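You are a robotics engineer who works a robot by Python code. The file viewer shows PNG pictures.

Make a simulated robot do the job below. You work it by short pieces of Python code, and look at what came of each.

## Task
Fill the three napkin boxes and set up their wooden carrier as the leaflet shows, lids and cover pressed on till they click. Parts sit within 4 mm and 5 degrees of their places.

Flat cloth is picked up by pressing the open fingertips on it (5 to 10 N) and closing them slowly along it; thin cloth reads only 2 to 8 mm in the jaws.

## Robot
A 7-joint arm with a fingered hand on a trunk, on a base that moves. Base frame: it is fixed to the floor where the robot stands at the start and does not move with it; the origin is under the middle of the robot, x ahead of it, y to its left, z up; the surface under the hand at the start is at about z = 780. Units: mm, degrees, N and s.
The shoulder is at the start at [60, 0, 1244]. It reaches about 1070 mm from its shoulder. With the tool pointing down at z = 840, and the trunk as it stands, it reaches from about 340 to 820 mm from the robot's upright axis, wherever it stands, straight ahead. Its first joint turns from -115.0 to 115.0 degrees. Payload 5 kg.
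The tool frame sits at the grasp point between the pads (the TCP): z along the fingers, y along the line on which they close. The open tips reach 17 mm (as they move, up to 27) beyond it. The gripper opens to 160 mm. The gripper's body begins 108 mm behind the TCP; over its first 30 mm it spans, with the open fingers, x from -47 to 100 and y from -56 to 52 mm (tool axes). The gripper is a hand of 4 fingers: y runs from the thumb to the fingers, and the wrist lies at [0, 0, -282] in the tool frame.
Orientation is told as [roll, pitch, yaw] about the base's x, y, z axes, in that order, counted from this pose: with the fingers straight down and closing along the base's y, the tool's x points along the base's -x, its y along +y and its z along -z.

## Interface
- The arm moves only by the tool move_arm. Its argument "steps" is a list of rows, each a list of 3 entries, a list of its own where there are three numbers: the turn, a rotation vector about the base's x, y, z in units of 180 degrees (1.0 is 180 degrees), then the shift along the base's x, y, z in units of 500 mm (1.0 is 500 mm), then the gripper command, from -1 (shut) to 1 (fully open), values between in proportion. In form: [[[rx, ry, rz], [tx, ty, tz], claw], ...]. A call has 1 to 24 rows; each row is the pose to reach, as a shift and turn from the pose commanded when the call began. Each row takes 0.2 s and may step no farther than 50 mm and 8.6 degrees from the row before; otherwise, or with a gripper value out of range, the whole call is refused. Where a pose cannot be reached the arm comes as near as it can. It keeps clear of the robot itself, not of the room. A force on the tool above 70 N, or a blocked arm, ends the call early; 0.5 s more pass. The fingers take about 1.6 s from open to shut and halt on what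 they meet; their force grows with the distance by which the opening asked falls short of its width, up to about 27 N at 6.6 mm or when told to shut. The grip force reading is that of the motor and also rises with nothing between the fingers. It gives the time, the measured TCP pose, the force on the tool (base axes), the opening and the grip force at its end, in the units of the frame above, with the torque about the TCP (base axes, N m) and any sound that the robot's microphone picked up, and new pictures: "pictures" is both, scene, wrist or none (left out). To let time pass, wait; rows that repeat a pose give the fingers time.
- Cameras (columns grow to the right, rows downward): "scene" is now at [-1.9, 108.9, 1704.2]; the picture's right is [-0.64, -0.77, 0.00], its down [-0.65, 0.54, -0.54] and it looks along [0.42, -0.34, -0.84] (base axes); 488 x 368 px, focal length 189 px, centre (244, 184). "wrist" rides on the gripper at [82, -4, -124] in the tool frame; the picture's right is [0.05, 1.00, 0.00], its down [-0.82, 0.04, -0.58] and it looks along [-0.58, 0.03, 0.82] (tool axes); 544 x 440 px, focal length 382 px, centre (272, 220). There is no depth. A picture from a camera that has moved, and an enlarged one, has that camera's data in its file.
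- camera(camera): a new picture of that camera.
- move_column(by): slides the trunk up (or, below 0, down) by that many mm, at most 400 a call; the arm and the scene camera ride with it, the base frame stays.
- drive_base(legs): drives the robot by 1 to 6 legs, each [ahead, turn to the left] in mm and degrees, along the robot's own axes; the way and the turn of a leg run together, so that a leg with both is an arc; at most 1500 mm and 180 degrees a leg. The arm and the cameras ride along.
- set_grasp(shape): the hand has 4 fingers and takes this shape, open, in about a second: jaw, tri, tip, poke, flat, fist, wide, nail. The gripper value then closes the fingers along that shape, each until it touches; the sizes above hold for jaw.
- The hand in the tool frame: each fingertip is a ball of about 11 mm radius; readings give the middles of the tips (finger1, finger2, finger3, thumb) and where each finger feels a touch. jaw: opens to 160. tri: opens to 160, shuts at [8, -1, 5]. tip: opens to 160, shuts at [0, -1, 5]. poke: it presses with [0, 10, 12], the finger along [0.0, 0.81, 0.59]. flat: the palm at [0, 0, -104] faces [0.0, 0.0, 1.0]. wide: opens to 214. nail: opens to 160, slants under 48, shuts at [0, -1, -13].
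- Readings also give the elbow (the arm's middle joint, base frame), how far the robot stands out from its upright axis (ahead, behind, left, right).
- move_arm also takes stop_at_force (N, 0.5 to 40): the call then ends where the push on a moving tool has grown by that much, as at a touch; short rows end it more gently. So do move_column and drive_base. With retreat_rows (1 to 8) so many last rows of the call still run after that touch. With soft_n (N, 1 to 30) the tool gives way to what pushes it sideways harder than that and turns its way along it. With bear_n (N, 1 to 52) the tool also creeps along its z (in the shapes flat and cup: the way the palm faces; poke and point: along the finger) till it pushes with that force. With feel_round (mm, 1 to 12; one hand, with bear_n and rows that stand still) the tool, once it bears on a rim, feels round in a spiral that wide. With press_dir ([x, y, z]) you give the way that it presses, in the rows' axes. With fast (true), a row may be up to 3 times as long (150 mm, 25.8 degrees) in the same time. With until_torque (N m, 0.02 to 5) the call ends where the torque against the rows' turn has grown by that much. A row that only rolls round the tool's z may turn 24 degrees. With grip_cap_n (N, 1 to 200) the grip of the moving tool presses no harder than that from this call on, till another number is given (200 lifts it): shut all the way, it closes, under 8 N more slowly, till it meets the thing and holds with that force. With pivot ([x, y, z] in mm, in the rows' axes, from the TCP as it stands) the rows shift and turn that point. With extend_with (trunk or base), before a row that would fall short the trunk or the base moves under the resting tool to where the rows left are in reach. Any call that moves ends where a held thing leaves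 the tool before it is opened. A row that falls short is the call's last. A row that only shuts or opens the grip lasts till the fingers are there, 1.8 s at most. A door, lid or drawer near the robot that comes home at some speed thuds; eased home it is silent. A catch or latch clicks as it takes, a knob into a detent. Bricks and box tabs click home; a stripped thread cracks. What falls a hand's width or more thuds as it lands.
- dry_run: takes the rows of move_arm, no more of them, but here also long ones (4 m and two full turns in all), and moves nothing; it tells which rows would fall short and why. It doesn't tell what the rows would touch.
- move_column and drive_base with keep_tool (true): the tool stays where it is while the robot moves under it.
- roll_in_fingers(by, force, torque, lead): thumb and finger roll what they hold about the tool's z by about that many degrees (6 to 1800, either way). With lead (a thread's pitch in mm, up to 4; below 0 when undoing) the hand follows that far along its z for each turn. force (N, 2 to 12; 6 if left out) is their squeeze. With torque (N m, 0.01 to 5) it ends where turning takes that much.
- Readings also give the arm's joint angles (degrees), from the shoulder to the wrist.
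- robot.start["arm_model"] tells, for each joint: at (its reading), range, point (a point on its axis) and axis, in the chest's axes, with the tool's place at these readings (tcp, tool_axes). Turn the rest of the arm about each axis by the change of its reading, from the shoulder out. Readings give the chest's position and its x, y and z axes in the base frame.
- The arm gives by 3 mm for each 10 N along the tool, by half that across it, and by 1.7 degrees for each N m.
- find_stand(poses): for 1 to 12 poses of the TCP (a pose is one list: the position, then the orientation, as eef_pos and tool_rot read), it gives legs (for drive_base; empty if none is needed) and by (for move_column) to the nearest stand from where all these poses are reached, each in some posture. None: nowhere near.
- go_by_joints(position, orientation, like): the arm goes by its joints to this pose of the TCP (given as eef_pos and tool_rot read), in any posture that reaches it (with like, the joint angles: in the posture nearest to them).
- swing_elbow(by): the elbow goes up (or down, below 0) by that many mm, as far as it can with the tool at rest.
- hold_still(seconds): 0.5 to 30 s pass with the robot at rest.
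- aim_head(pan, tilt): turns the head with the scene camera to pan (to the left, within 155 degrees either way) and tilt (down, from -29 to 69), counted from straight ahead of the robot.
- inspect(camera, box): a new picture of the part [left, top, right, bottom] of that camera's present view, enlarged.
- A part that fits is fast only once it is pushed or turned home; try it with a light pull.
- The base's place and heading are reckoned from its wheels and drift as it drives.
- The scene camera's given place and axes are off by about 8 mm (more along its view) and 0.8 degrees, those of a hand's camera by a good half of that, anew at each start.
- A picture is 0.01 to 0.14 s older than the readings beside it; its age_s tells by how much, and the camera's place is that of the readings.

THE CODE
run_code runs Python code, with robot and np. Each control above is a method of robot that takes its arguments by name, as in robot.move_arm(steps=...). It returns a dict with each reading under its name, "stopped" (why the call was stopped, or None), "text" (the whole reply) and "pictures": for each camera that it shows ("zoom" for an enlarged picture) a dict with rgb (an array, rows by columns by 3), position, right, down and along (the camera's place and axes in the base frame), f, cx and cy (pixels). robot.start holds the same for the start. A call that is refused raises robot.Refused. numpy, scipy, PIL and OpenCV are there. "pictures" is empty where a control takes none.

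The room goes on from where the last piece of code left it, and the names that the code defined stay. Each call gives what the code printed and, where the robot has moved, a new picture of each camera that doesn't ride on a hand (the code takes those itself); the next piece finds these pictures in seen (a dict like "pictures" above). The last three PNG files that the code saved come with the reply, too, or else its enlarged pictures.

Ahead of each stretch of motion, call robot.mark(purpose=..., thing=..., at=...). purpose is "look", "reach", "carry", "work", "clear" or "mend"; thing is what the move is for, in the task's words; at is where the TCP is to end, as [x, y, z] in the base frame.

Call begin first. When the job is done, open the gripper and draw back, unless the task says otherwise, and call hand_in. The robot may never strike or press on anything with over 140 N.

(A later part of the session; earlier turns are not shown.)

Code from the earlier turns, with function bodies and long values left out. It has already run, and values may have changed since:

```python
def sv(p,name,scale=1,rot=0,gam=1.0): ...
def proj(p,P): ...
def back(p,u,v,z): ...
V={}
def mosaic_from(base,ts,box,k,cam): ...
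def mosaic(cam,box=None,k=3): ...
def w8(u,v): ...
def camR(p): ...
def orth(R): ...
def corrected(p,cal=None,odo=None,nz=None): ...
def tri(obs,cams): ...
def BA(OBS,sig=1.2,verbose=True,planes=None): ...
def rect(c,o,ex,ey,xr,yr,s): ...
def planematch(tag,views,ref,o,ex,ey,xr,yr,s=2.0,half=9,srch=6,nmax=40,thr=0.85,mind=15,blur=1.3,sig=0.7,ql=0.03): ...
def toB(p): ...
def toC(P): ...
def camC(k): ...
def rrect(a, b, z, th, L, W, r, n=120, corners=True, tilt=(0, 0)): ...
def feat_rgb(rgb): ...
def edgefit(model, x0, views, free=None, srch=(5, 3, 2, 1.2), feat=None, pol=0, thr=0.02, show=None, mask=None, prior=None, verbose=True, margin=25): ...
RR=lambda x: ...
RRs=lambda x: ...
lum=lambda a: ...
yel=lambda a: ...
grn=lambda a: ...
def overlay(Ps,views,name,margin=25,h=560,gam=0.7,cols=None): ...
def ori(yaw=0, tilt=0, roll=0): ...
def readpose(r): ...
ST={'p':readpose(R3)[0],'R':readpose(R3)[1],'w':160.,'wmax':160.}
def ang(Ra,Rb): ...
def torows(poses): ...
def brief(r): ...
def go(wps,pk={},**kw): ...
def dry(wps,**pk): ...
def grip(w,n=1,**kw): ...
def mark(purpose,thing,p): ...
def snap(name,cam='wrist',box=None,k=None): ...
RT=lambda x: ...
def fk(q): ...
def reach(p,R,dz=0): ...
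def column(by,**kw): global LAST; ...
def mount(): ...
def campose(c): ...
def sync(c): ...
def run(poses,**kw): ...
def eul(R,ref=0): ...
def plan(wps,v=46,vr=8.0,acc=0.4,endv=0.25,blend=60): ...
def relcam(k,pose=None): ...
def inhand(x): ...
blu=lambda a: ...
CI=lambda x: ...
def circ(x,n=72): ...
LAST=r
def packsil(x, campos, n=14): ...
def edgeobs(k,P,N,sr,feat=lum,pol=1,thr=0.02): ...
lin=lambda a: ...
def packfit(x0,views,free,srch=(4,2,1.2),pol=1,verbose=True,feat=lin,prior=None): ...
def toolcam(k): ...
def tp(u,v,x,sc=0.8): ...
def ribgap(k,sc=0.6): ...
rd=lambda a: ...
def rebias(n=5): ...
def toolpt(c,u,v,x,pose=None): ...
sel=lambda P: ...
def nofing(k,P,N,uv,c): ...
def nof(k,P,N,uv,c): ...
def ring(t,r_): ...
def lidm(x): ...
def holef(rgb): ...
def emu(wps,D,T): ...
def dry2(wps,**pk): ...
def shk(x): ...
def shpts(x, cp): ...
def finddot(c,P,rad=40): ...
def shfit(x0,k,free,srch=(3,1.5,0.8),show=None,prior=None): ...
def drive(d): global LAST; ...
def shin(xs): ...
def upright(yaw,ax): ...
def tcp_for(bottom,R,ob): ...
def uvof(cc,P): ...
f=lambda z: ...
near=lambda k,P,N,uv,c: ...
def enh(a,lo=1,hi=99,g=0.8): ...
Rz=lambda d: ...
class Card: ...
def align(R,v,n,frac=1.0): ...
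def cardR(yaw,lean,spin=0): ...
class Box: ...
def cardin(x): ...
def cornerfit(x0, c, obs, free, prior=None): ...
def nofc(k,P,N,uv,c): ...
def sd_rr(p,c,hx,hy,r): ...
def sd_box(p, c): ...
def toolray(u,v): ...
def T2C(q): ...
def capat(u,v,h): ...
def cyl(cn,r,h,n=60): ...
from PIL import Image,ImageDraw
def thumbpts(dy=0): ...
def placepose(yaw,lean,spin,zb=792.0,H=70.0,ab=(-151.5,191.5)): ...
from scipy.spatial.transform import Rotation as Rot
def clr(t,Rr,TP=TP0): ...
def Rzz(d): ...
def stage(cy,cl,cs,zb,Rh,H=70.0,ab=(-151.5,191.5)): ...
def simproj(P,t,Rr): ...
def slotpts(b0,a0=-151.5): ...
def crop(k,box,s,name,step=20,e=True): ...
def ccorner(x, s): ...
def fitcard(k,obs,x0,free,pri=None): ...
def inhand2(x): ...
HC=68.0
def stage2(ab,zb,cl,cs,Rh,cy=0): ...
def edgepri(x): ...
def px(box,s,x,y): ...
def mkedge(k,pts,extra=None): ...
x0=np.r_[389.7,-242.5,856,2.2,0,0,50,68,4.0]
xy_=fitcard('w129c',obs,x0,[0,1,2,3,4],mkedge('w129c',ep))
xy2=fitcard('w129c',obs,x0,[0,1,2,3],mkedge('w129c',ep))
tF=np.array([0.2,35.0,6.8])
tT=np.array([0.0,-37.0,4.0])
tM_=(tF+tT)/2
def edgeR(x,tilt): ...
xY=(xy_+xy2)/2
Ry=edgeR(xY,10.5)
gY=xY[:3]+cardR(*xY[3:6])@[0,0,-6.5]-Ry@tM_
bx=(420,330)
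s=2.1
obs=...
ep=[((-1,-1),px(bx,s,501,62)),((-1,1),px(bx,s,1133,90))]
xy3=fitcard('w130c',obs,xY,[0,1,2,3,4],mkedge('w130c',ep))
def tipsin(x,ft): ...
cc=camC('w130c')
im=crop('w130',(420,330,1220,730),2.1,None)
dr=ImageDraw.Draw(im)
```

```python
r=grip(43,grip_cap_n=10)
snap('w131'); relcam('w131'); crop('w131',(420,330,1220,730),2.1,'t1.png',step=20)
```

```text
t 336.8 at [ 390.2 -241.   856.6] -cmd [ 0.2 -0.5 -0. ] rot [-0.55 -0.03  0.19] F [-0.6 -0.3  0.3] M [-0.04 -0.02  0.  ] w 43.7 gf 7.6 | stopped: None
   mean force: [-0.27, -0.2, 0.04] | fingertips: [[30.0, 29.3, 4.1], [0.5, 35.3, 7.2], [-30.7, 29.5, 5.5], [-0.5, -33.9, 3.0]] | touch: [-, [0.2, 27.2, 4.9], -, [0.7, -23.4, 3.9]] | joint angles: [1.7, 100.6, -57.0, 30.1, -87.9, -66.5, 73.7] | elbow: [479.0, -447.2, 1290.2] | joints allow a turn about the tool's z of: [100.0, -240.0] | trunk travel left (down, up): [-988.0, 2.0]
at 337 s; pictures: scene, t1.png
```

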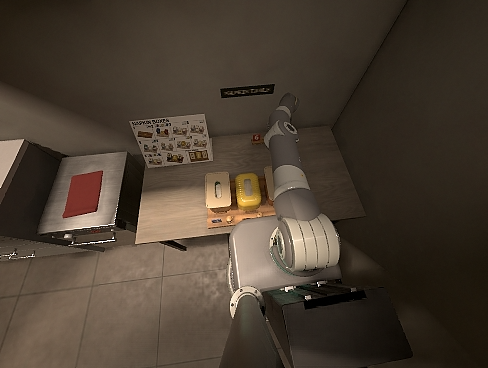

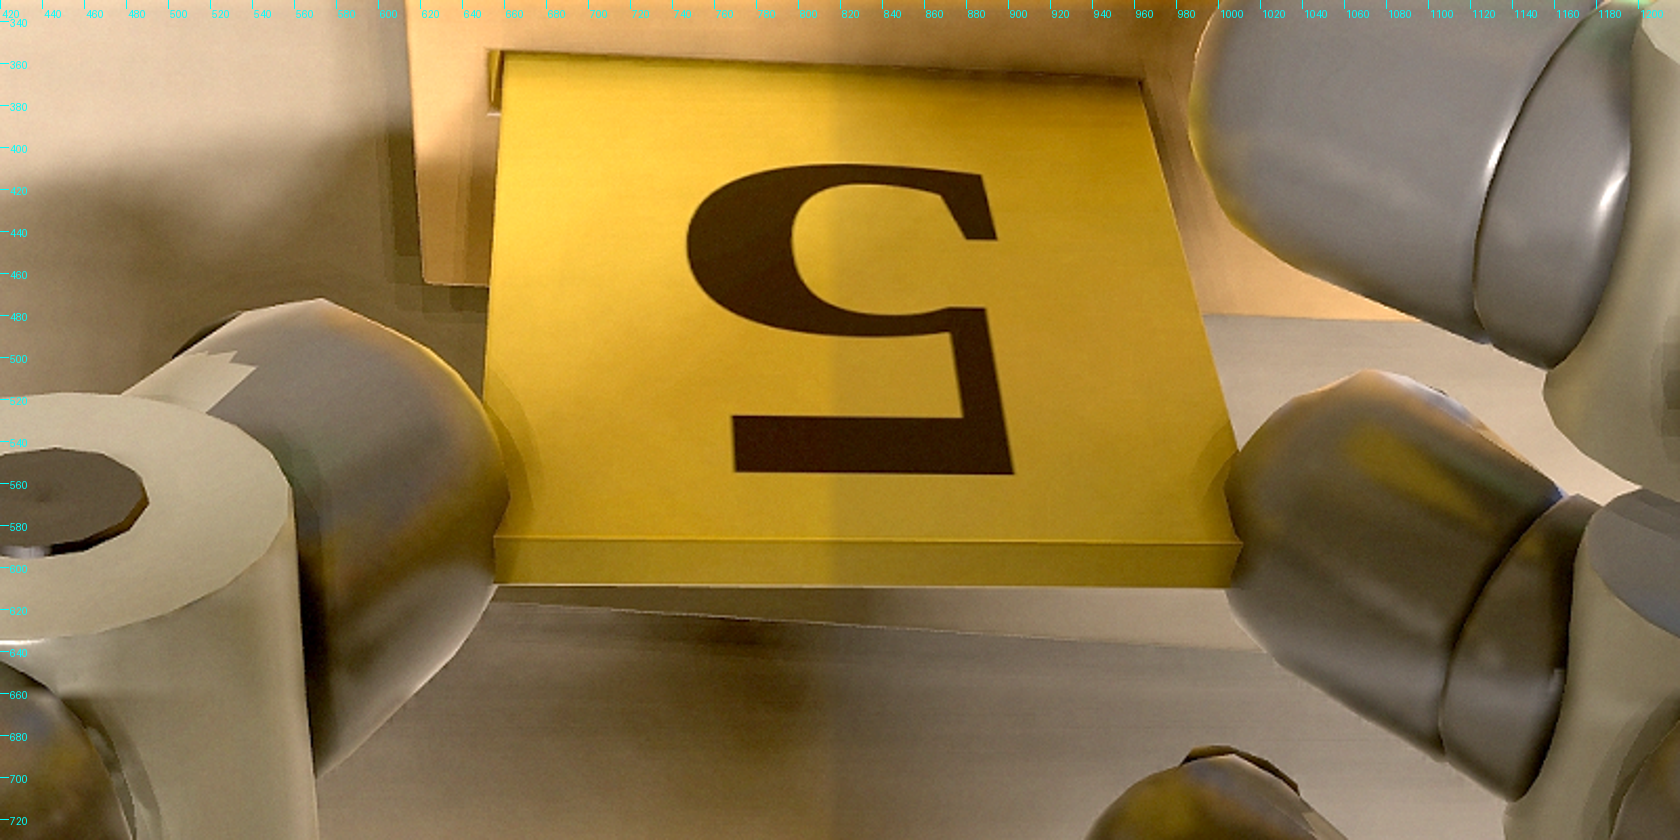

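```python
p_=ST['p'].copy()
mark('carry','yellow card',(-151,26,862))
r=run([(p_+[0,-0.8,2],Ry,39.5),(p_+[0,-1.2,7],Ry,39.5),(p_+[0,-1.2,14],Ry,39.5),(p_+[0,-1.2,24],Ry,39.5),(p_+[-2,-1,36],Ry,39.5)],stop_at_force=4.0)
snap('w132'); relcam('w132'); crop('w132',(520,270,1120,670),2.8,'t1.png',step=20)
```

```text
t 338.7 at [ 389.  -242.6  891.5] -cmd [ 1.  -1.1 -1.1] rot [-0.54 -0.13  0.19] F [0.8 0.5 0.5] M [0.   0.03 0.  ] w 41.2 gf 6.6 | stopped: None
   fingertips: [[30.1, 28.4, 4.6], [0.5, 35.3, 7.2], [-29.3, 27.8, 4.2], [0.5, -33.6, 4.0]] | touch: [-, [0.2, 26.4, 6.8], -, [-0.1, -22.9, 4.8]] | joint angles: [-1.6, 95.5, -56.1, 39.0, -86.8, -67.5, 69.6] | elbow: [496.9, -426.1, 1319.3] | joints allow a turn about the tool's z of: [100.0, -240.0] | trunk travel left (down, up): [-988.0, 2.0]
at 339 s; pictures: scene, t1.png
```

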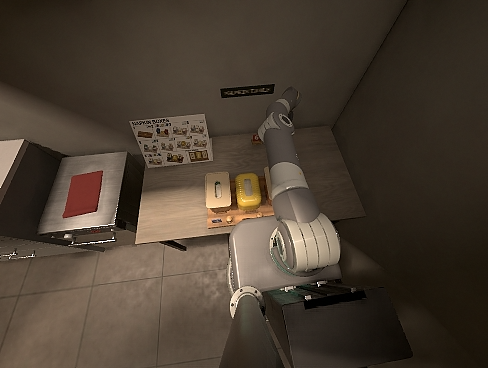

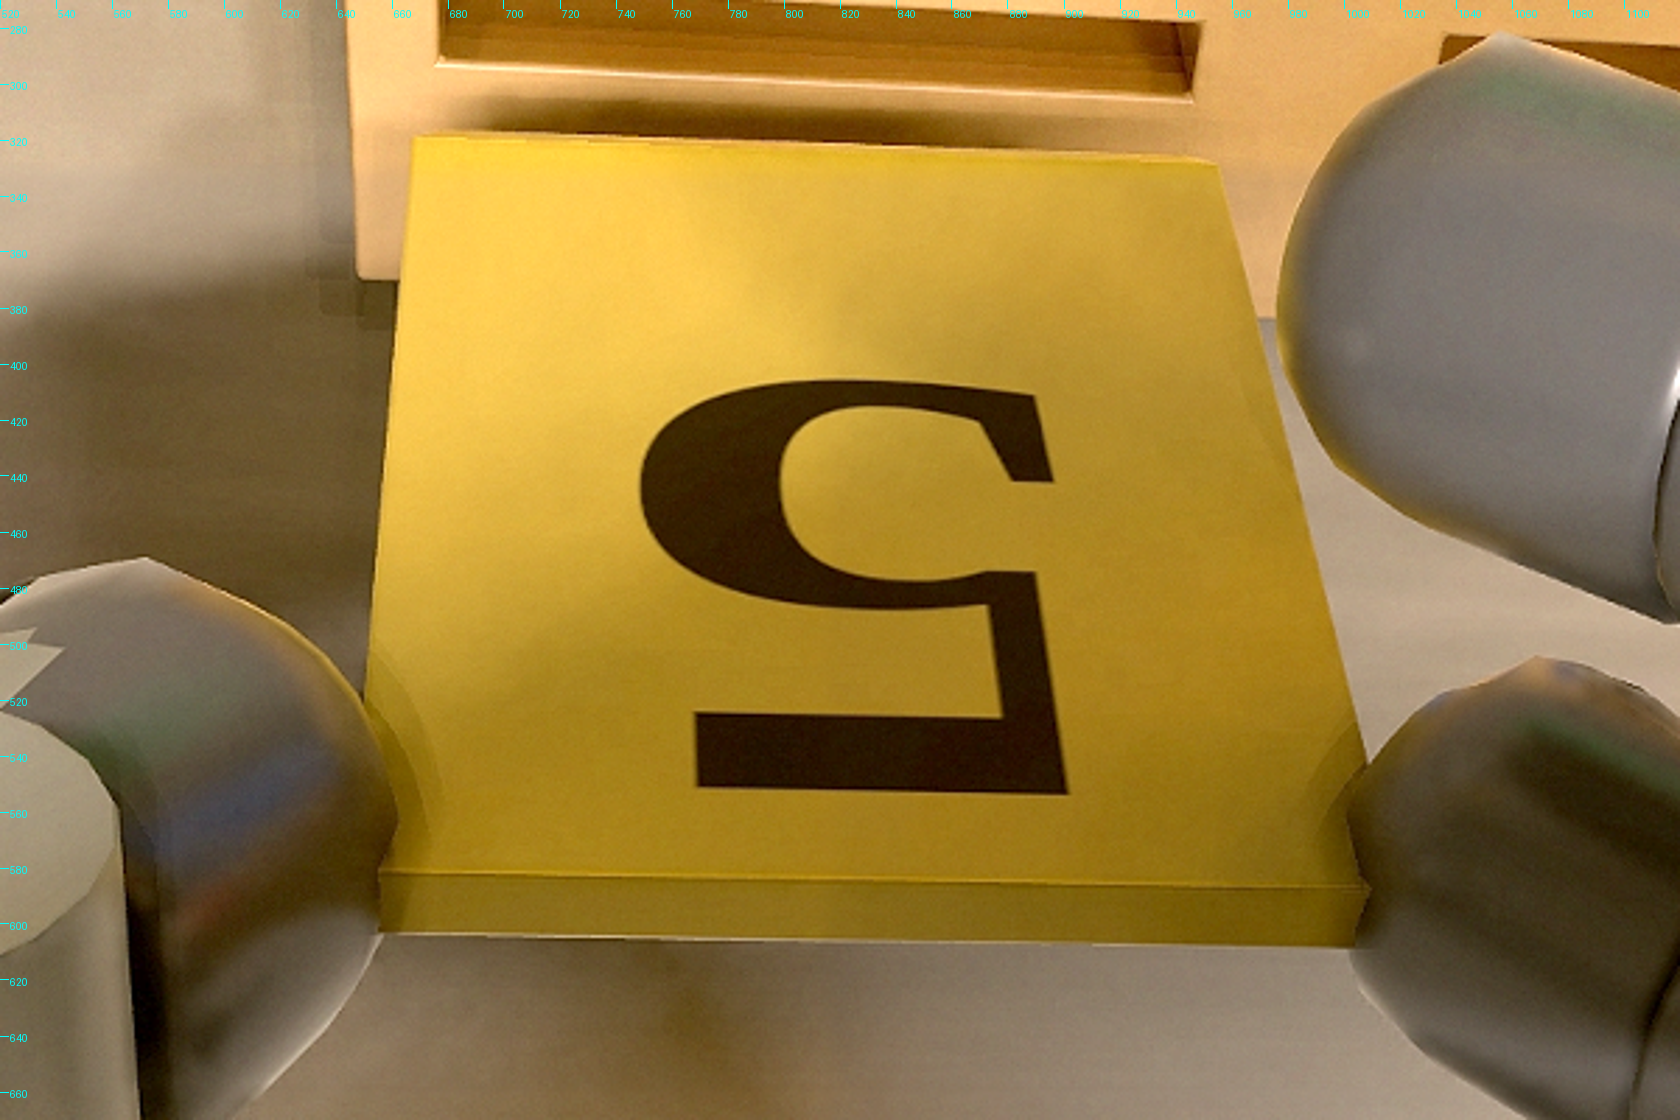

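```python
bx=(520,270); s=2.8
obs={(-1,-1,1):px(bx,s,379,870),(1,-1,1):px(bx,s,381,932),(-1,1,1):px(bx,s,1372,887),(-1,-1,0):px(bx,s,414,136),(-1,1,0):px(bx,s,1217,162)}
ep=[((-1,-1),px(bx,s,365,690)),((-1,1),px(bx,s,1368,760))]
x0=np.r_[389,-241,892,2.4,0,-2,50,68,4.0]
print('top corners taken as seen')
xh_=fitcard('w132c',obs,x0,[0,1,2,3,4,5],mkedge('w132c',ep))
obs2={k:v for k,v in obs.items() if k[2]==0}
cc=camC('w132c')
def topline(x):
    out=[]
    for sa,uvs in [(-1,[px(bx,s,420,870.5),px(bx,s,1330,886.5)]),(1,[px(bx,s,420,933),px(bx,s,1330,947)])]:
        A_,B_=proj(cc,np.array([ccorner(x,(sa,-1,1)),ccorner(x,(sa,1,1))])); d=(B_-A_)/np.linalg.norm(B_-A_)
        out+=[d[0]*(uv[1]-A_[1])-d[1]*(uv[0]-A_[0]) for uv in uvs]
    return out
xh_=fitcard('w132c',obs2,x0,[0,1,2,3,4,5],mkedge('w132c',ep,topline))
print(tipsin(xh_,[LAST['fingertips'][1],LAST['fingertips'][3]]))
xh2_=fitcard('w132c',obs2,x0,[0,1,2,3,4,5,7],mkedge('w132c',ep,topline))
```

```text
top corners taken as seen
fit [ 391.71 -239.2   888.86    2.44    0.72   -1.11   50.     68.      4.  ] res [-3.6  0.5 -3.1 -0.3  5.3 -0.8  2.6 -0.3 -3.3 -0.7 -6.   4.1]
fit [ 388.44 -239.92  892.58    2.52   -0.4    -0.77   50.     68.      4.  ] res [ 0.2 -0.2 -0.1  0.2  0.1 -0.  -0.1  0.3 -0.2 -0.1]
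[array([ 0.12, 34.07, -5.3 ]), array([ -0.11, -34.9 ,  -5.75])]
fit [ 388.51 -239.9   892.51    2.51   -0.25   -0.79   50.     67.73    4.  ] res [ 0.  -0.2  0.   0.2  0.   0.  -0.1  0.3 -0.1 -0. ]
at 339 s; pictures: none, as the robot has not moved
```

```python
oc,Rcin=inhand2(xh_); oB=oc+Rcin@[0,0,-HC]
Rpl=cardR(0,0,0)@Rcin.T; e=eul(Rpl); print(e,oc,oB)
hov=np.array([-152,27,812.4+9])-Rpl@oB; print(hov,reach(hov,Rpl,135))
wps=[((330,-180,935),None,None,50),((170,15,985),ori(e[0],2,e[2]),None,100),((-150,27,982),ori(e[0],-10,e[2]),None,45),((-153,27,922),ori(e[0],1,e[2]),None,20),(hov,Rpl,None)]
P=plan(wps)
for p_,R_,w_ in P: print(p_.round(0),eul(R_).round(1),(p_+R_@oB).round(0),round(reach(p_,R_,135)))
dry(wps)
```

```text
[-0.26 10.1   3.03] [-0.46  1.55  0.19] [11.46 -1.99 67.04]
[-152.48   25.45  889.43] 290.19261494347904
[ 377. -230.  901.] [ 2.4 10.5  2.3] [ 378. -229.  833.] 747
[ 355. -207.  916.] [ 2.4 10.5  2.3] [ 356. -206.  848.] 717
[ 328. -176.  933.] [ 2.3 10.   2.3] [ 328. -175.  865.] 683
[ 300. -143.  944.] [1.9 8.9 2.4] [ 299. -143.  876.] 655
[ 272. -110.  953.] [1.4 7.4 2.5] [ 270. -109.  885.] 630
[245. -76. 962.] [1.  6.  2.7] [240. -75. 894.] 606
[216. -43. 970.] [0.5 4.5 2.8] [210. -42. 902.] 584
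[182. -15. 977.] [0.2 2.8 2.9] [174. -14. 909.] 559
[143.   5. 982.] [-0.1  1.1  3. ] [132.   6. 914.] 530
[100.  16. 984.] [-0.2 -0.6  3. ] [ 87.  18. 917.] 498
[ 55.  19. 984.] [-0.3 -2.3  3. ] [ 41.  21. 917.] 465
[ 11.  21. 984.] [-0.3 -4.   3. ] [ -5.  23. 917.] 431
[-34.  23. 983.] [-0.3 -5.6  3. ] [-52.  24. 917.] 398
[-78.  24. 983.] [-0.3 -7.3  3. ] [-98.  26. 918.] 365
[-122.   26.  981.] [-0.3 -8.7  3. ] [-144.   28.  916.] 333
[-151.   27.  953.] [-0.3 -4.6  3. ] [-168.   29.  887.] 302
[-153.   27.  915.] [-0.3  3.1  3. ] [-161.   28.  847.] 293
[-153.   26.  896.] [-0.3  8.2  3. ] [-154.   27.  828.] 290
[-152.   25.  889.] [-0.3 10.1  3. ] [-152.   27.  821.] 290
19 rows: would fall short: row 17, 18, 19 (row 17: joint 4 at its end (1 is at the shoulder); short by 27.0 mm and 6.0 degrees; the last pose is in reach with the trunk moved by -450.0 mm; with extend_with the robot looks for a place from which the rows are in reach)
fingertips at the last pose, as now bent (base frame): [[339.0, -242.0, 880.0], [370.0, -241.0, 883.0], [397.0, -254.0, 890.0], [355.0, -309.0, 883.0]]
at 339 s; pictures: scene
```

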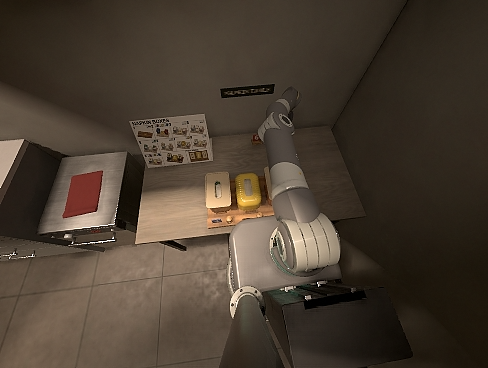

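```python
Rhv=cardR(0,3.5,0)@Rcin.T
hov=np.array([-152,27,812.4+8.5])-Rhv@oB; print(hov,eul(Rhv),reach(hov,Rhv,135))
wps=[((330,-180,935),None,None,50),((170,15,985),ori(e[0],2,e[2]),None,100),((-146,27,980),ori(e[0],-12,e[2]),None,45),((-148,27,922),ori(e[0],-1.5,e[2]),None,20),(hov,Rhv,None)]
P=plan(wps)
for p_,R_,w_ in P[-7:]: print(p_.round(0),eul(R_).round(1),(p_+R_@oB).round(0),round(reach(p_,R_,135)),(p_+R_@[-44,56,-18]).round(0),(p_+R_@[-45,75,-50]).round(0))
dry(wps)
```

```text
[-148.32   25.45  888.83] [-0.25  6.6   3.02] 301.9679943942527
[-25.  22. 982.] [-0.3 -6.6  3. ] [-44.  24. 917.] 411 [ 21.  77. 998.] [  26.   94. 1030.]
[-69.  24. 981.] [-0.3 -8.6  3. ] [-90.  26. 917.] 380 [-22.  79. 995.] [ -16.   96. 1028.]
[-112.   26.  980.] [ -0.3 -10.4   3. ] [-136.   27.  916.] 350 [-65.  80. 993.] [ -58.   98. 1025.]
[-146.   27.  957.] [-0.3 -7.9  3. ] [-167.   29.  892.] 318 [-99.  82. 972.] [ -94.   99. 1005.]
[-148.   27.  917.] [-0.3 -0.3  3. ] [-160.   28.  850.] 306 [-104.   81.  938.] [-102.   99.  971.]
[-148.   26.  897.] [-0.3  4.7  3. ] [-154.   27.  829.] 302 [-106.   81.  921.] [-107.   98.  954.]
[-148.   25.  889.] [-0.3  6.6  3. ] [-152.   27.  821.] 302 [-107.   80.  915.] [-109.   98.  948.]
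19 rows: every row is in reach
fingertips at the last pose, as now bent (base frame): [[343.0, -243.0, 881.0], [373.0, -242.0, 883.0], [401.0, -255.0, 888.0], [359.0, -310.0, 882.0]]
at 339 s; pictures: scene
```

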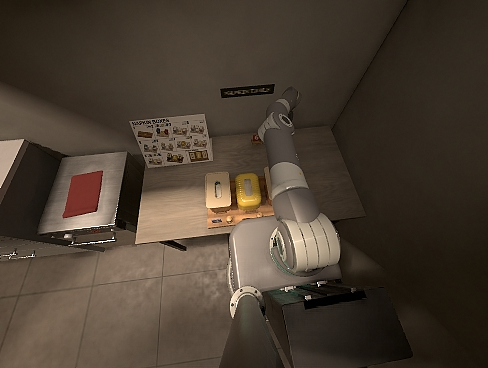

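```python
r=go(wps)
snap('w133'); relcam('w133'); sv(V['w133'],'w.png',0.8,0,0.75); crop('w133',(620,230,1020,400),4,'t1.png',step=20)
```

```text
rows 19
t 343.0 at [-148.1   26.2  888.9] -cmd [0.2 0.8 0.1] rot [-0.51  0.3   0.09] F [-0.2 -0.1 -0.8] M [-0.02 -0.04 -0.02] w 41.4 gf 7.1 | stopped: None
   fingertips: [[30.1, 28.4, 4.6], [0.1, 33.5, 7.4], [-29.3, 27.8, 4.2], [0.5, -33.6, 4.0]] | touch: [-, [-0.2, 25.7, 4.8], -, [0.0, -23.5, 4.6]] | joint angles: [-68.8, 72.0, -31.4, 146.0, -21.0, -55.0, 13.2] | elbow: [338.6, -23.7, 1466.1] | joints allow a turn about the tool's z of: [310.0, -60.0] | trunk travel left (down, up): [-988.0, 2.0]
at 343 s; pictures: scene, w.png, t1.png
```

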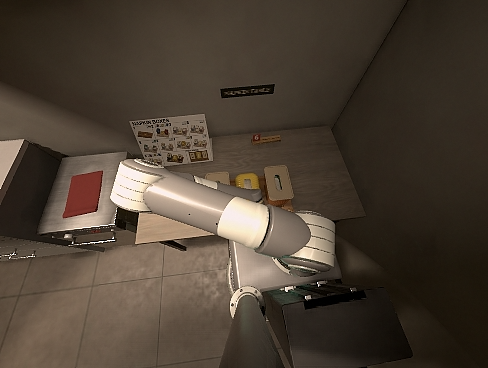

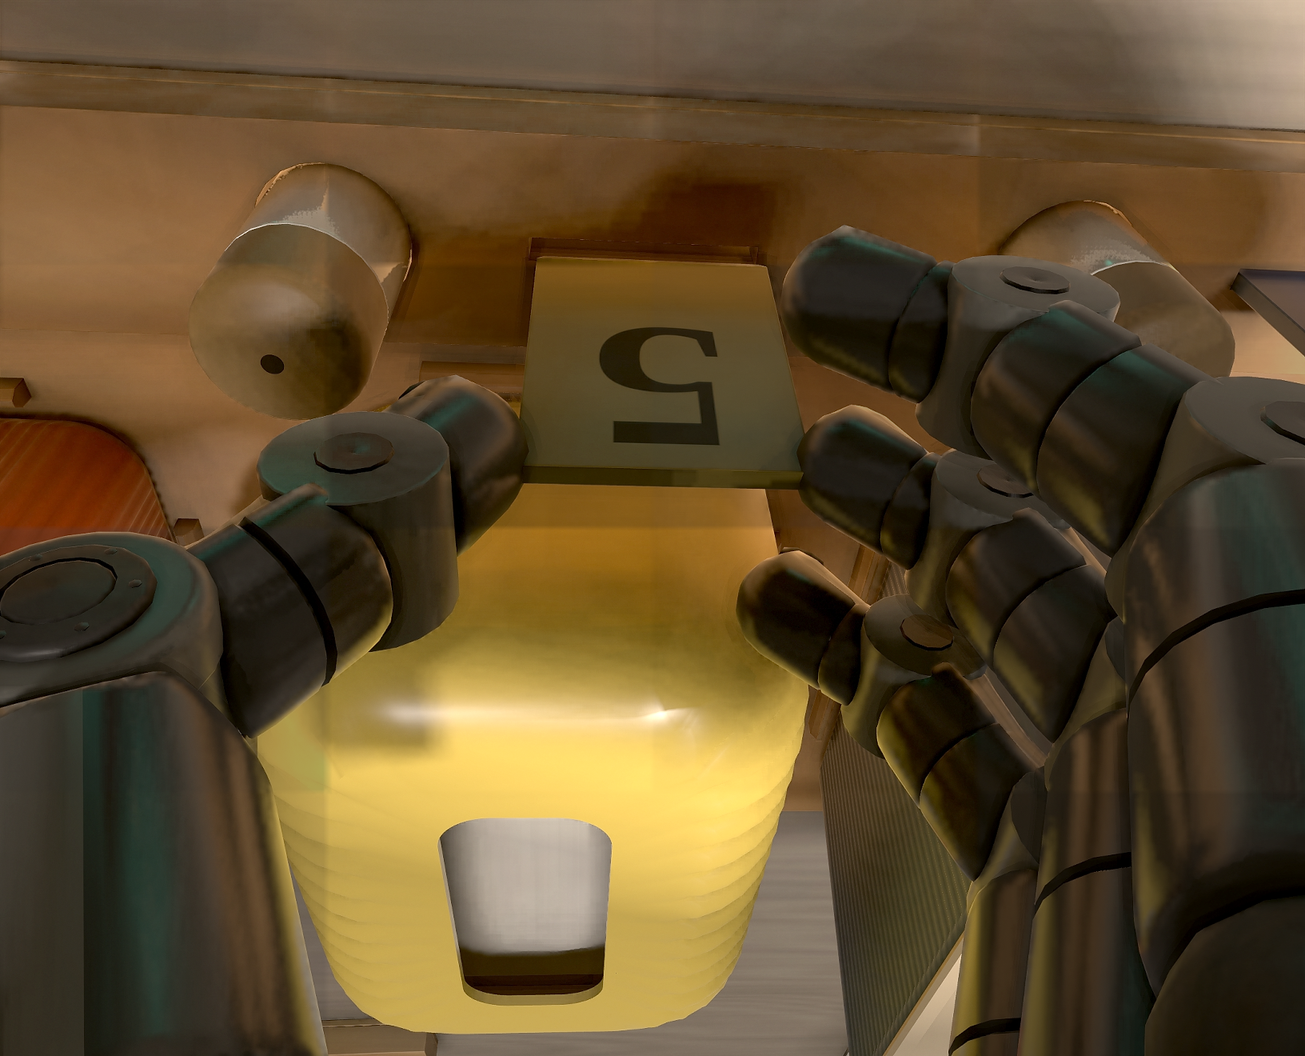

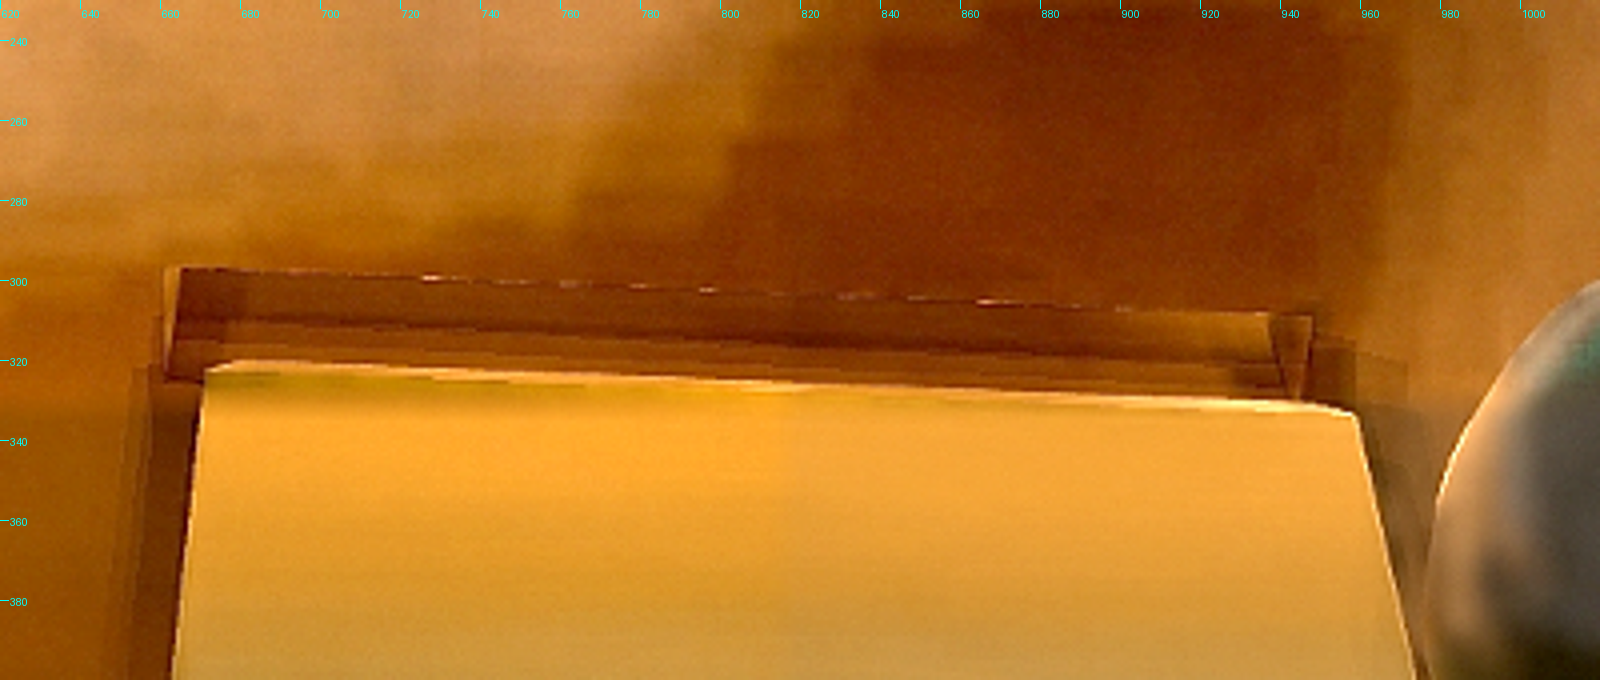

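```python
crop('w133',(620,480,1020,640),4,'t1.png',step=20)
cc=camC('w133c')
for z in (810.5,812.4,814): 
    S=np.array([back(cc,u,v,z) for u,v in [(660.8,296.5),(948.3,309.0),(661.3,325)]]); print(z,S[:,:2].round(2).tolist(),np.linalg.norm(S[0]-S[1]).round(2))
xn=np.r_[ST['p']+ST['R']@oc,0,3.5,0,50,68,4]
print([ccorner(xn,s).round(2) for s in [(-1,-1,0),(-1,1,0)]],proj(cc,np.array([ccorner(xn,s) for s in [(-1,-1,0),(-1,1,0)]])))
```

```text
810.5 [[-153.09, 0.19], [-152.63, 52.51], [-147.63, 0.12]] 52.32
812.4 [[-153.96, 0.32], [-153.51, 52.13], [-148.55, 0.24]] 51.82
814 [[-154.69, 0.42], [-154.24, 51.81], [-149.33, 0.35]] 51.39
[array([-154.  ,    2.  ,  821.02]), array([-154.  ,   52.  ,  821.02])] [[668.04 318.36]
 [954.52 328.04]]
at 343 s; pictures: t1.png
```

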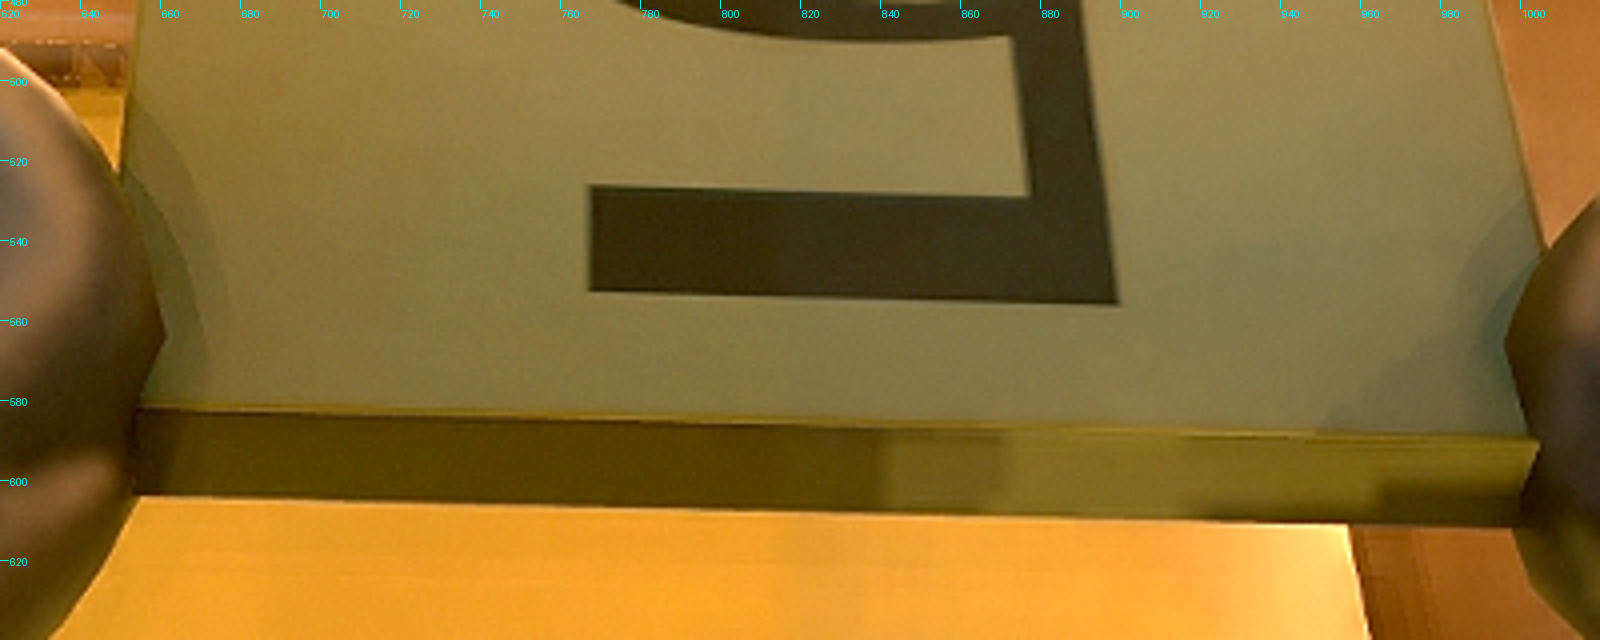

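```python
def fitheld(k,lo,side,front,backl,x0):
    cc=camC(k)
    def tl(x):
        out=[]
        for sa,uvs in [(-1,front),(1,backl)]:
            A_,B_=proj(cc,np.array([ccorner(x,(sa,-1,1)),ccorner(x,(sa,1,1))])); d=(B_-A_)/np.linalg.norm(B_-A_)
            out+=[d[0]*(uv[1]-A_[1])-d[1]*(uv[0]-A_[0]) for uv in uvs]
        return out
    return fitcard(k,{(-1,-1,0):lo[0],(-1,1,0):lo[1]},x0,[0,1,2,3,4,5],mkedge(k,[((-1,-1),side[0]),((-1,1),side[1])],tl))
bx=(620,480); s=4
xh_=fitheld('w133c',[(671,323),(959.5,334.3)],[px(bx,s,119,165),px(bx,s,1544,243)],[px(bx,s,160,406),px(bx,s,1500,436)],[px(bx,s,160,496),px(bx,s,1500,527)],xn)
print([ccorner(xh_,s).round(2) for s in [(-1,-1,0),(-1,1,0),(0,0,0)]])
print(tipsin(xh_,[LAST['fingertips'][1],LAST['fingertips'][3]]))
```

```text
fit [-147.71   26.67  889.04    0.18    2.87    0.88   50.     68.      4.  ] res [ 1.3  0.1 -1.3 -0.3  0.7 -0.7  0.1 -0.5 -0.   0.1]
[array([-153.07,    2.69,  820.85]), array([-153.18,   52.69,  821.61]), array([-151.13,   27.7 ,  821.13])]
[array([ 0.48, 32.53, -6.29]), array([ -0.4 , -34.65,  -5.49])]
at 343 s; pictures: none, as the robot has not moved
```

```python
oc,Rcin=inhand2(xh_); oB=oc+Rcin@[0,0,-HC]
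def cp(ab,zb,lean,yaw=-0.45,spin=0):
    R_=cardR(yaw,lean,spin)@Rcin.T; return np.array([*ab,zb])-R_@oB,R_
rows=[(*cp((-151.4,26.15),817.5,2.4),39.5),(*cp((-151.4,26.15),813,2.0),39.5),(*cp((-151.5,26.15),808,1.5),39.5),(*cp((-151.5,26.15),802,0.8),39.5),(*cp((-151.5,26.15),797,0.3),39.5),(*cp((-151.5,26.15),793,0.3),39.5)]
print([(q[0].round(1).tolist(),round(reach(q[0],q[1],135))) for q in rows])
mark('carry','yellow card',rows[-2][0])
r=run(rows,stop_at_force=2.5)
snap('w134'); relcam('w134'); crop('w134',(320,200,1120,700),2.1,'t1.png',step=20); print(ST['p']+ST['R']@oB)
```

```text
[([-149.2, 24.9, 885.2], 304), ([-149.6, 24.9, 880.8], 306), ([-150.3, 24.9, 875.8], 308), ([-151.2, 24.9, 869.8], 310), ([-151.8, 24.9, 864.8], 312), ([-151.8, 24.9, 860.8], 315)]
t 345.0 at [-150.5   25.5  863.3] -cmd [ 1.2  0.6 -0. ] rot [-0.34  0.08  0.38] F [-0.2 -0.2 -0.2] M [-0.01 -0.01  0.01] w 39.7 gf 6.3 | stopped: stopped in row 6: the force on the tool changed by as much as was asked; the commanded pose now lies on the row's line, as far along as the tool got
   fingertips: [[30.1, 28.4, 4.6], [0.1, 32.2, 6.9], [-29.3, 27.8, 4.2], [-0.3, -34.3, 3.8]] | touch: [-, [0.1, 26.7, 6.1], -, [0.2, -24.7, 5.5]] | joint angles: [-70.8, 76.8, -28.0, 144.3, -11.5, -56.4, 11.5] | elbow: [327.9, -12.9, 1435.1] | joints allow a turn about the tool's z of: [300.0, -40.0] | trunk travel left (down, up): [-989.0, 1.0] | stopped in row 6: the force on the tool changed by as much as was asked; the commanded pose now lies on the row's line, as far along as the tool got
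[-151.5    26.15  795.52]
at 345 s; pictures: scene, t1.png
```

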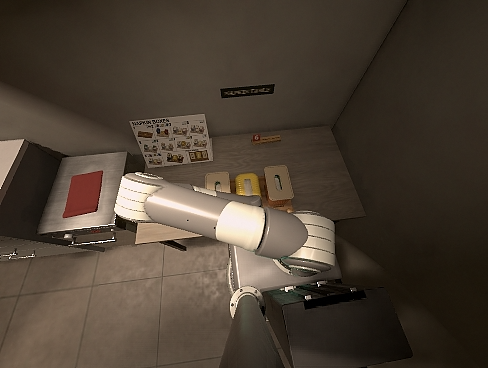

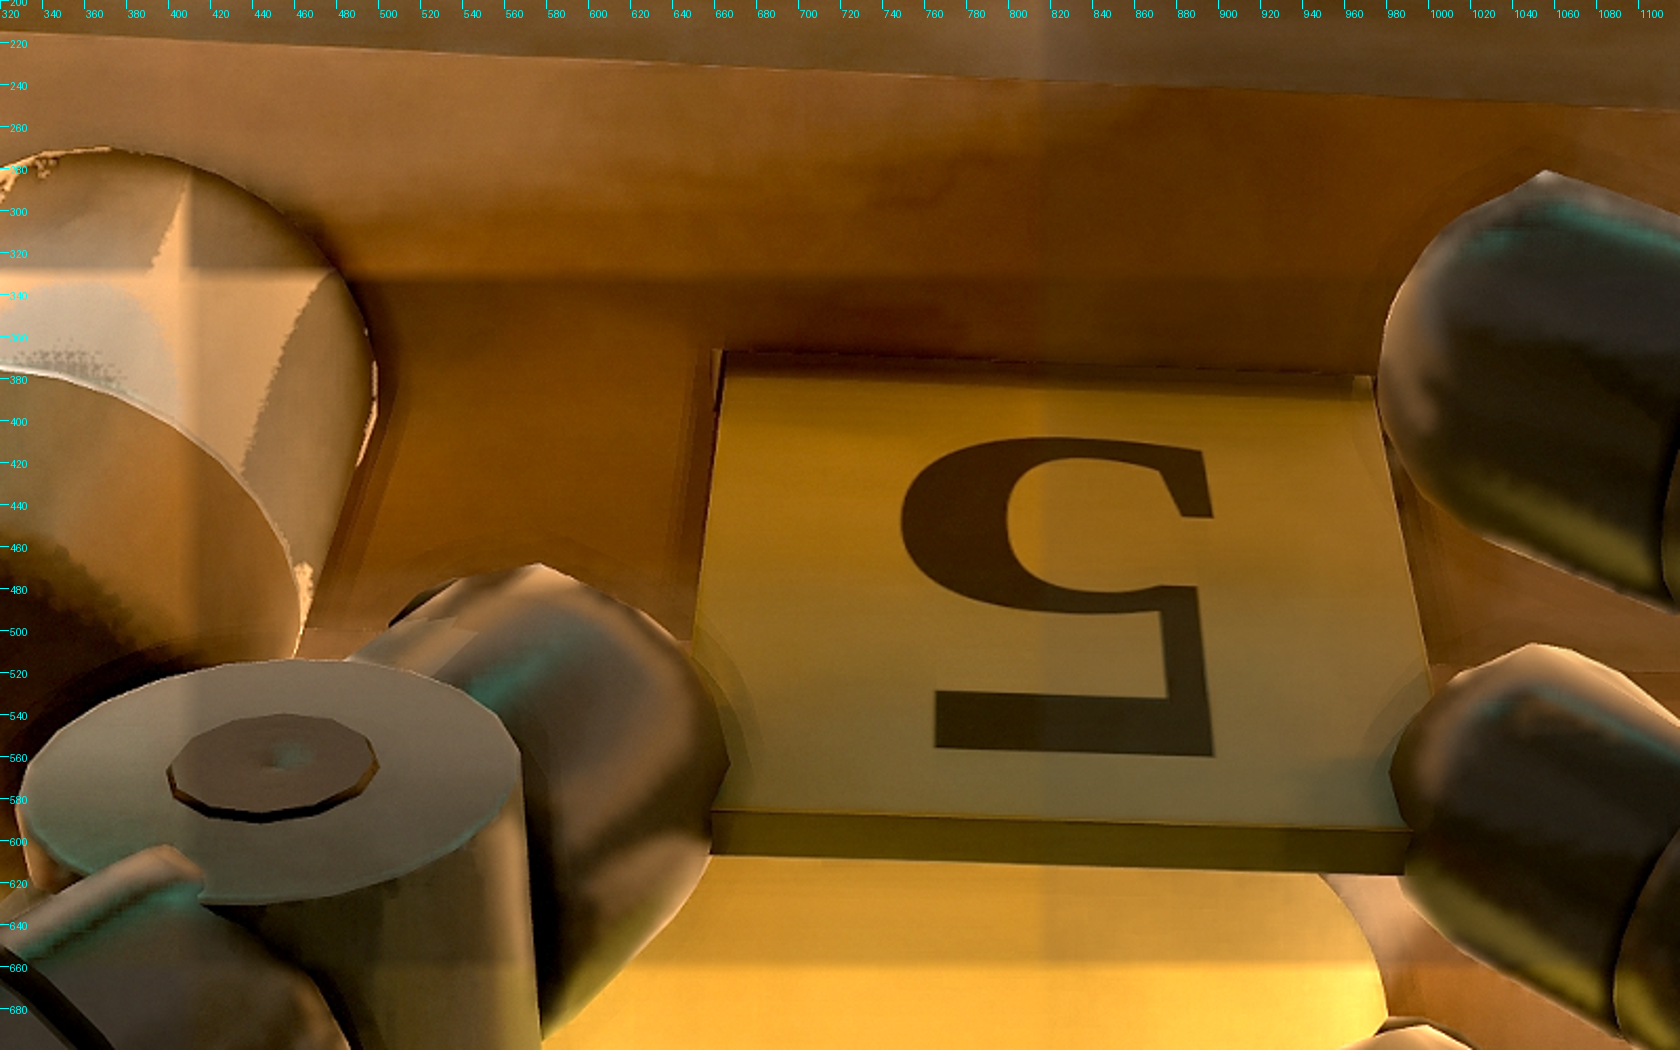

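```python
p_=ST['p'].copy(); R_=ST['R'].copy()
mark('clear','yellow card',p_+[2,2,30])
r=run([(p_+[0,1.5,0],R_,47),(p_+[0,2.2,0],R_,53),(p_+[0,2.2,0.5],R_,53)])
snap('w135'); relcam('w135'); crop('w135',(320,200,1120,700),2.1,'t1.png',step=20)
xR=np.r_[386.5,-105,857.5,2.3,2,0,50,68,4]
Rr_=edgeR(xR,9); gR=xR[:3]+[0,0,-6.5]-Rr_@tM_; preR=gR-Rr_@np.array([0,0,40]); print(gR,eul(Rr_),reach(gR,Rr_,135))
wps=[(p_+[1,2.2,22],ori(e[0],6.5,e[2]),53,10),((-144,27,930),ori(e[0],-3,e[2]),58,40),((-60,15,968),ori(0,-4,2),62,80),((220,-60,960),ori(1,4,2),62,100),(preR,Rr_,62)]
P=plan(wps)
for q,R2,w_ in P: print(q.round(0),eul(R2).round(1),round(w_),round(reach(q,R2,135)),(q+R2@[-30,42,17]).round(0))
dry(wps)
```

```text
t 346.4 at [-150.2   27.5  864.6] -cmd [1.5 0.4 0.8] rot [-0.34  0.08  0.28] F [-0.2  0.6 -0.7] M [-0.02 -0.05 -0.02] w 51.9 gf 0.0 | stopped: None
   fingertips: [[30.5, 37.1, 5.8], [0.3, 37.1, 6.2], [-30.1, 35.0, 6.3], [0.0, -39.1, 4.5]] | joint angles: [-71.0, 76.5, -27.9, 144.3, -11.6, -55.9, 11.5] | elbow: [327.3, -7.4, 1435.9] | joints allow a turn about the tool's z of: [300.0, -40.0] | trunk travel left (down, up): [-989.0, 1.0]
[ 385.72 -104.24  856.38] [2.14 9.   2.25] 758.2449387679169
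[-151.   27.  881.] [-0.4  6.9  2.8] 53 306 [-119.   70.  870.]
[-146.   27.  912.] [-0.3  0.8  3. ] 56 307 [-116.   70.  898.]
[-116.   23.  942.] [-0.2 -3.3  2.7] 59 330 [-87.  66. 926.]
[-75.  16. 958.] [-0.  -3.6  2.3] 61 358 [-46.  59. 941.]
[-33.   7. 965.] [ 0.1 -3.   2.1] 62 390 [ -4.  50. 948.]
[ 10.  -4. 966.] [ 0.3 -2.   2. ] 62 422 [ 39.  39. 949.]
[ 53. -15. 965.] [ 0.4 -0.8  2. ] 62 455 [ 82.  28. 949.]
[ 95. -27. 964.] [0.6 0.4 2. ] 62 489 [125.  16. 948.]
[138. -38. 962.] [0.7 1.7 2. ] 62 524 [168.   5. 947.]
[181. -50. 958.] [0.9 2.9 2. ] 62 560 [211.  -7. 944.]
[223. -61. 951.] [1.1 4.1 2. ] 62 596 [253. -18. 937.]
[264. -73. 940.] [1.3 5.4 2.1] 62 633 [294. -29. 927.]
[304. -84. 926.] [1.6 6.6 2.1] 62 670 [335. -41. 914.]
[344. -96. 910.] [1.9 7.9 2.2] 62 707 [374. -52. 899.]
[ 370. -103.  900.] [2.1 8.7 2.2] 62 731 [400. -59. 889.]
[ 380. -106.  896.] [2.1 9.  2.3] 62 741 [410. -62. 885.]
16 rows: every row is in reach
fingertips at the last pose, as now bent (base frame): [[831.0, -476.0, 886.0], [860.0, -481.0, 891.0], [889.0, -487.0, 896.0], [847.0, -556.0, 890.0]]
at 346 s; pictures: scene, t1.png
```

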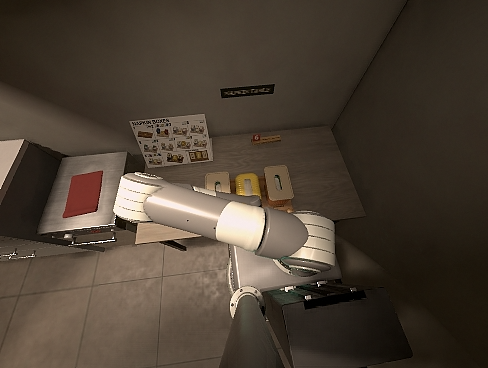

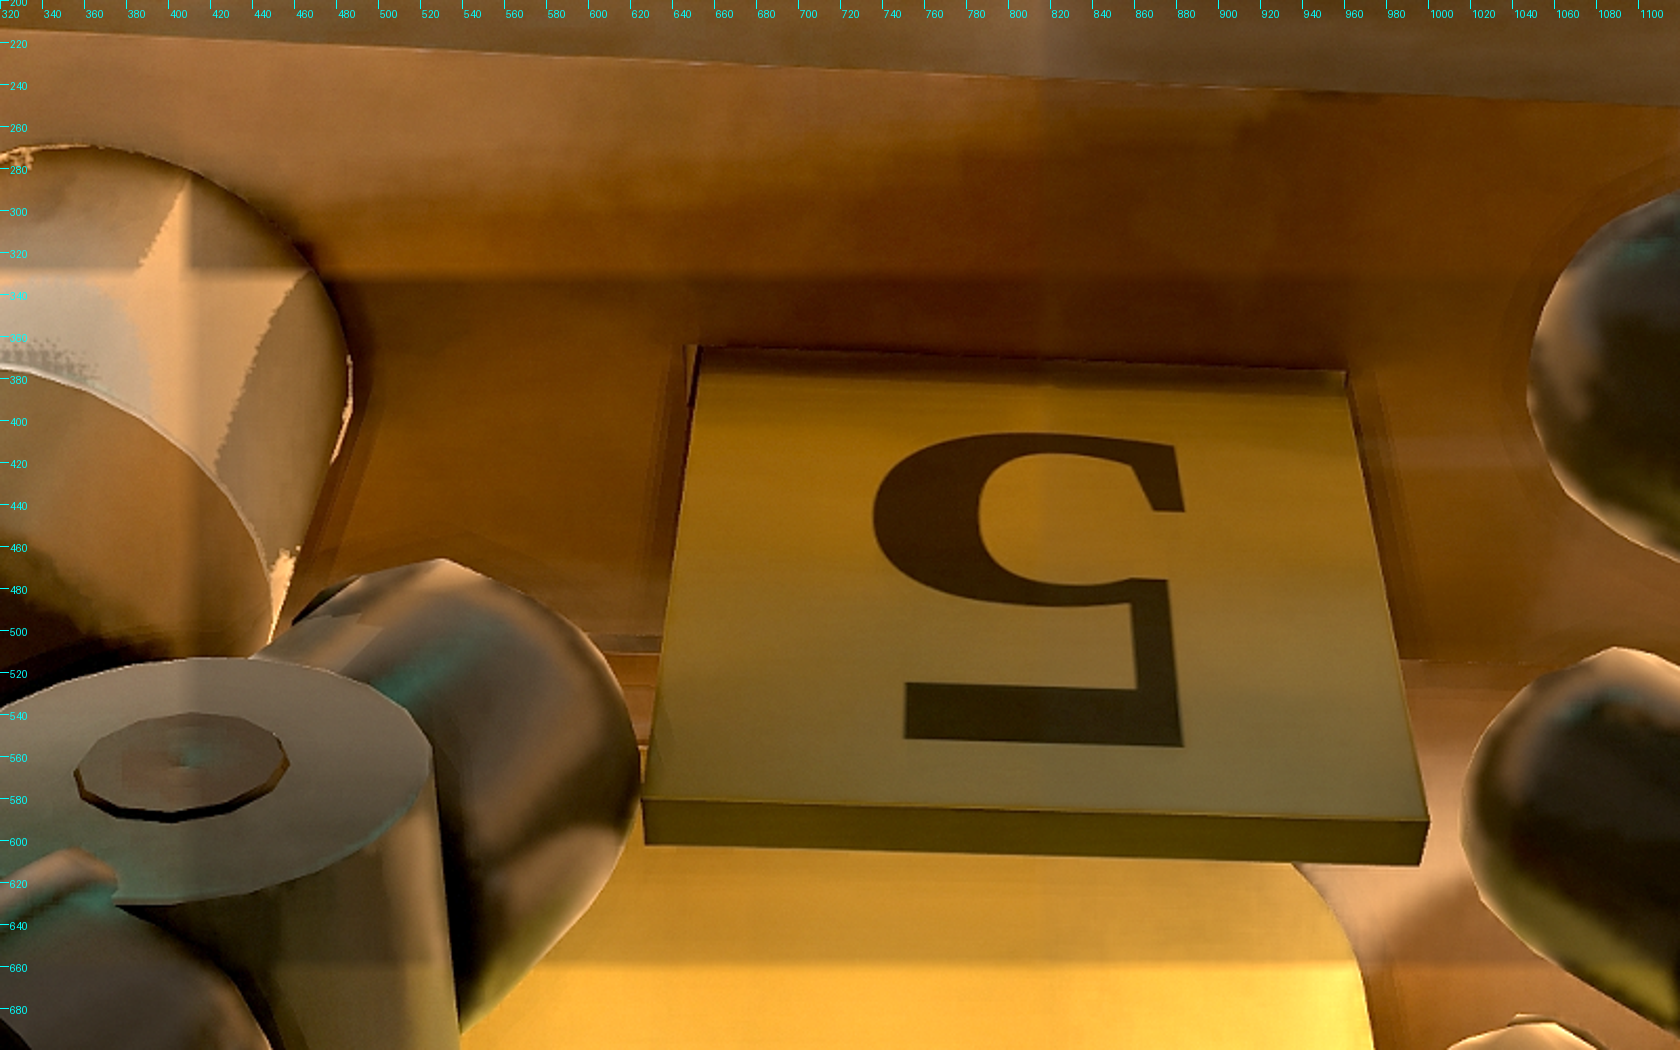

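```python
wps[0]=(p_+[1,1.3,22],ori(e[0],6.5,e[2]),53,10)
P=plan(wps)
mark('reach','red card',gR)
r=go(wps)
snap('w136'); relcam('w136'); crop('w136',(620,260,1020,520),4.2,'t1.png',step=20)
```

```text
rows 16
t 350.2 at [ 380.8 -105.2  895.1] -cmd [ 1.2  0.9 -0.8] rot [-0.36  0.38  0.1 ] F [ 0.3 -0.3 -0.5] M [0.04 0.02 0.01] w 60.6 gf 0.1 | stopped: None
   fingertips: [[29.9, 42.3, 5.4], [0.2, 42.2, 5.8], [-30.4, 41.0, 6.4], [-0.1, -43.5, 4.3]] | joint angles: [-12.8, 88.2, -43.3, 48.9, -103.2, -60.1, 76.9] | elbow: [506.3, -345.7, 1361.6] | joints allow a turn about the tool's z of: [90.0, -250.0] | trunk travel left (down, up): [-989.0, 1.0]
at 350 s; pictures: scene, t1.png
```

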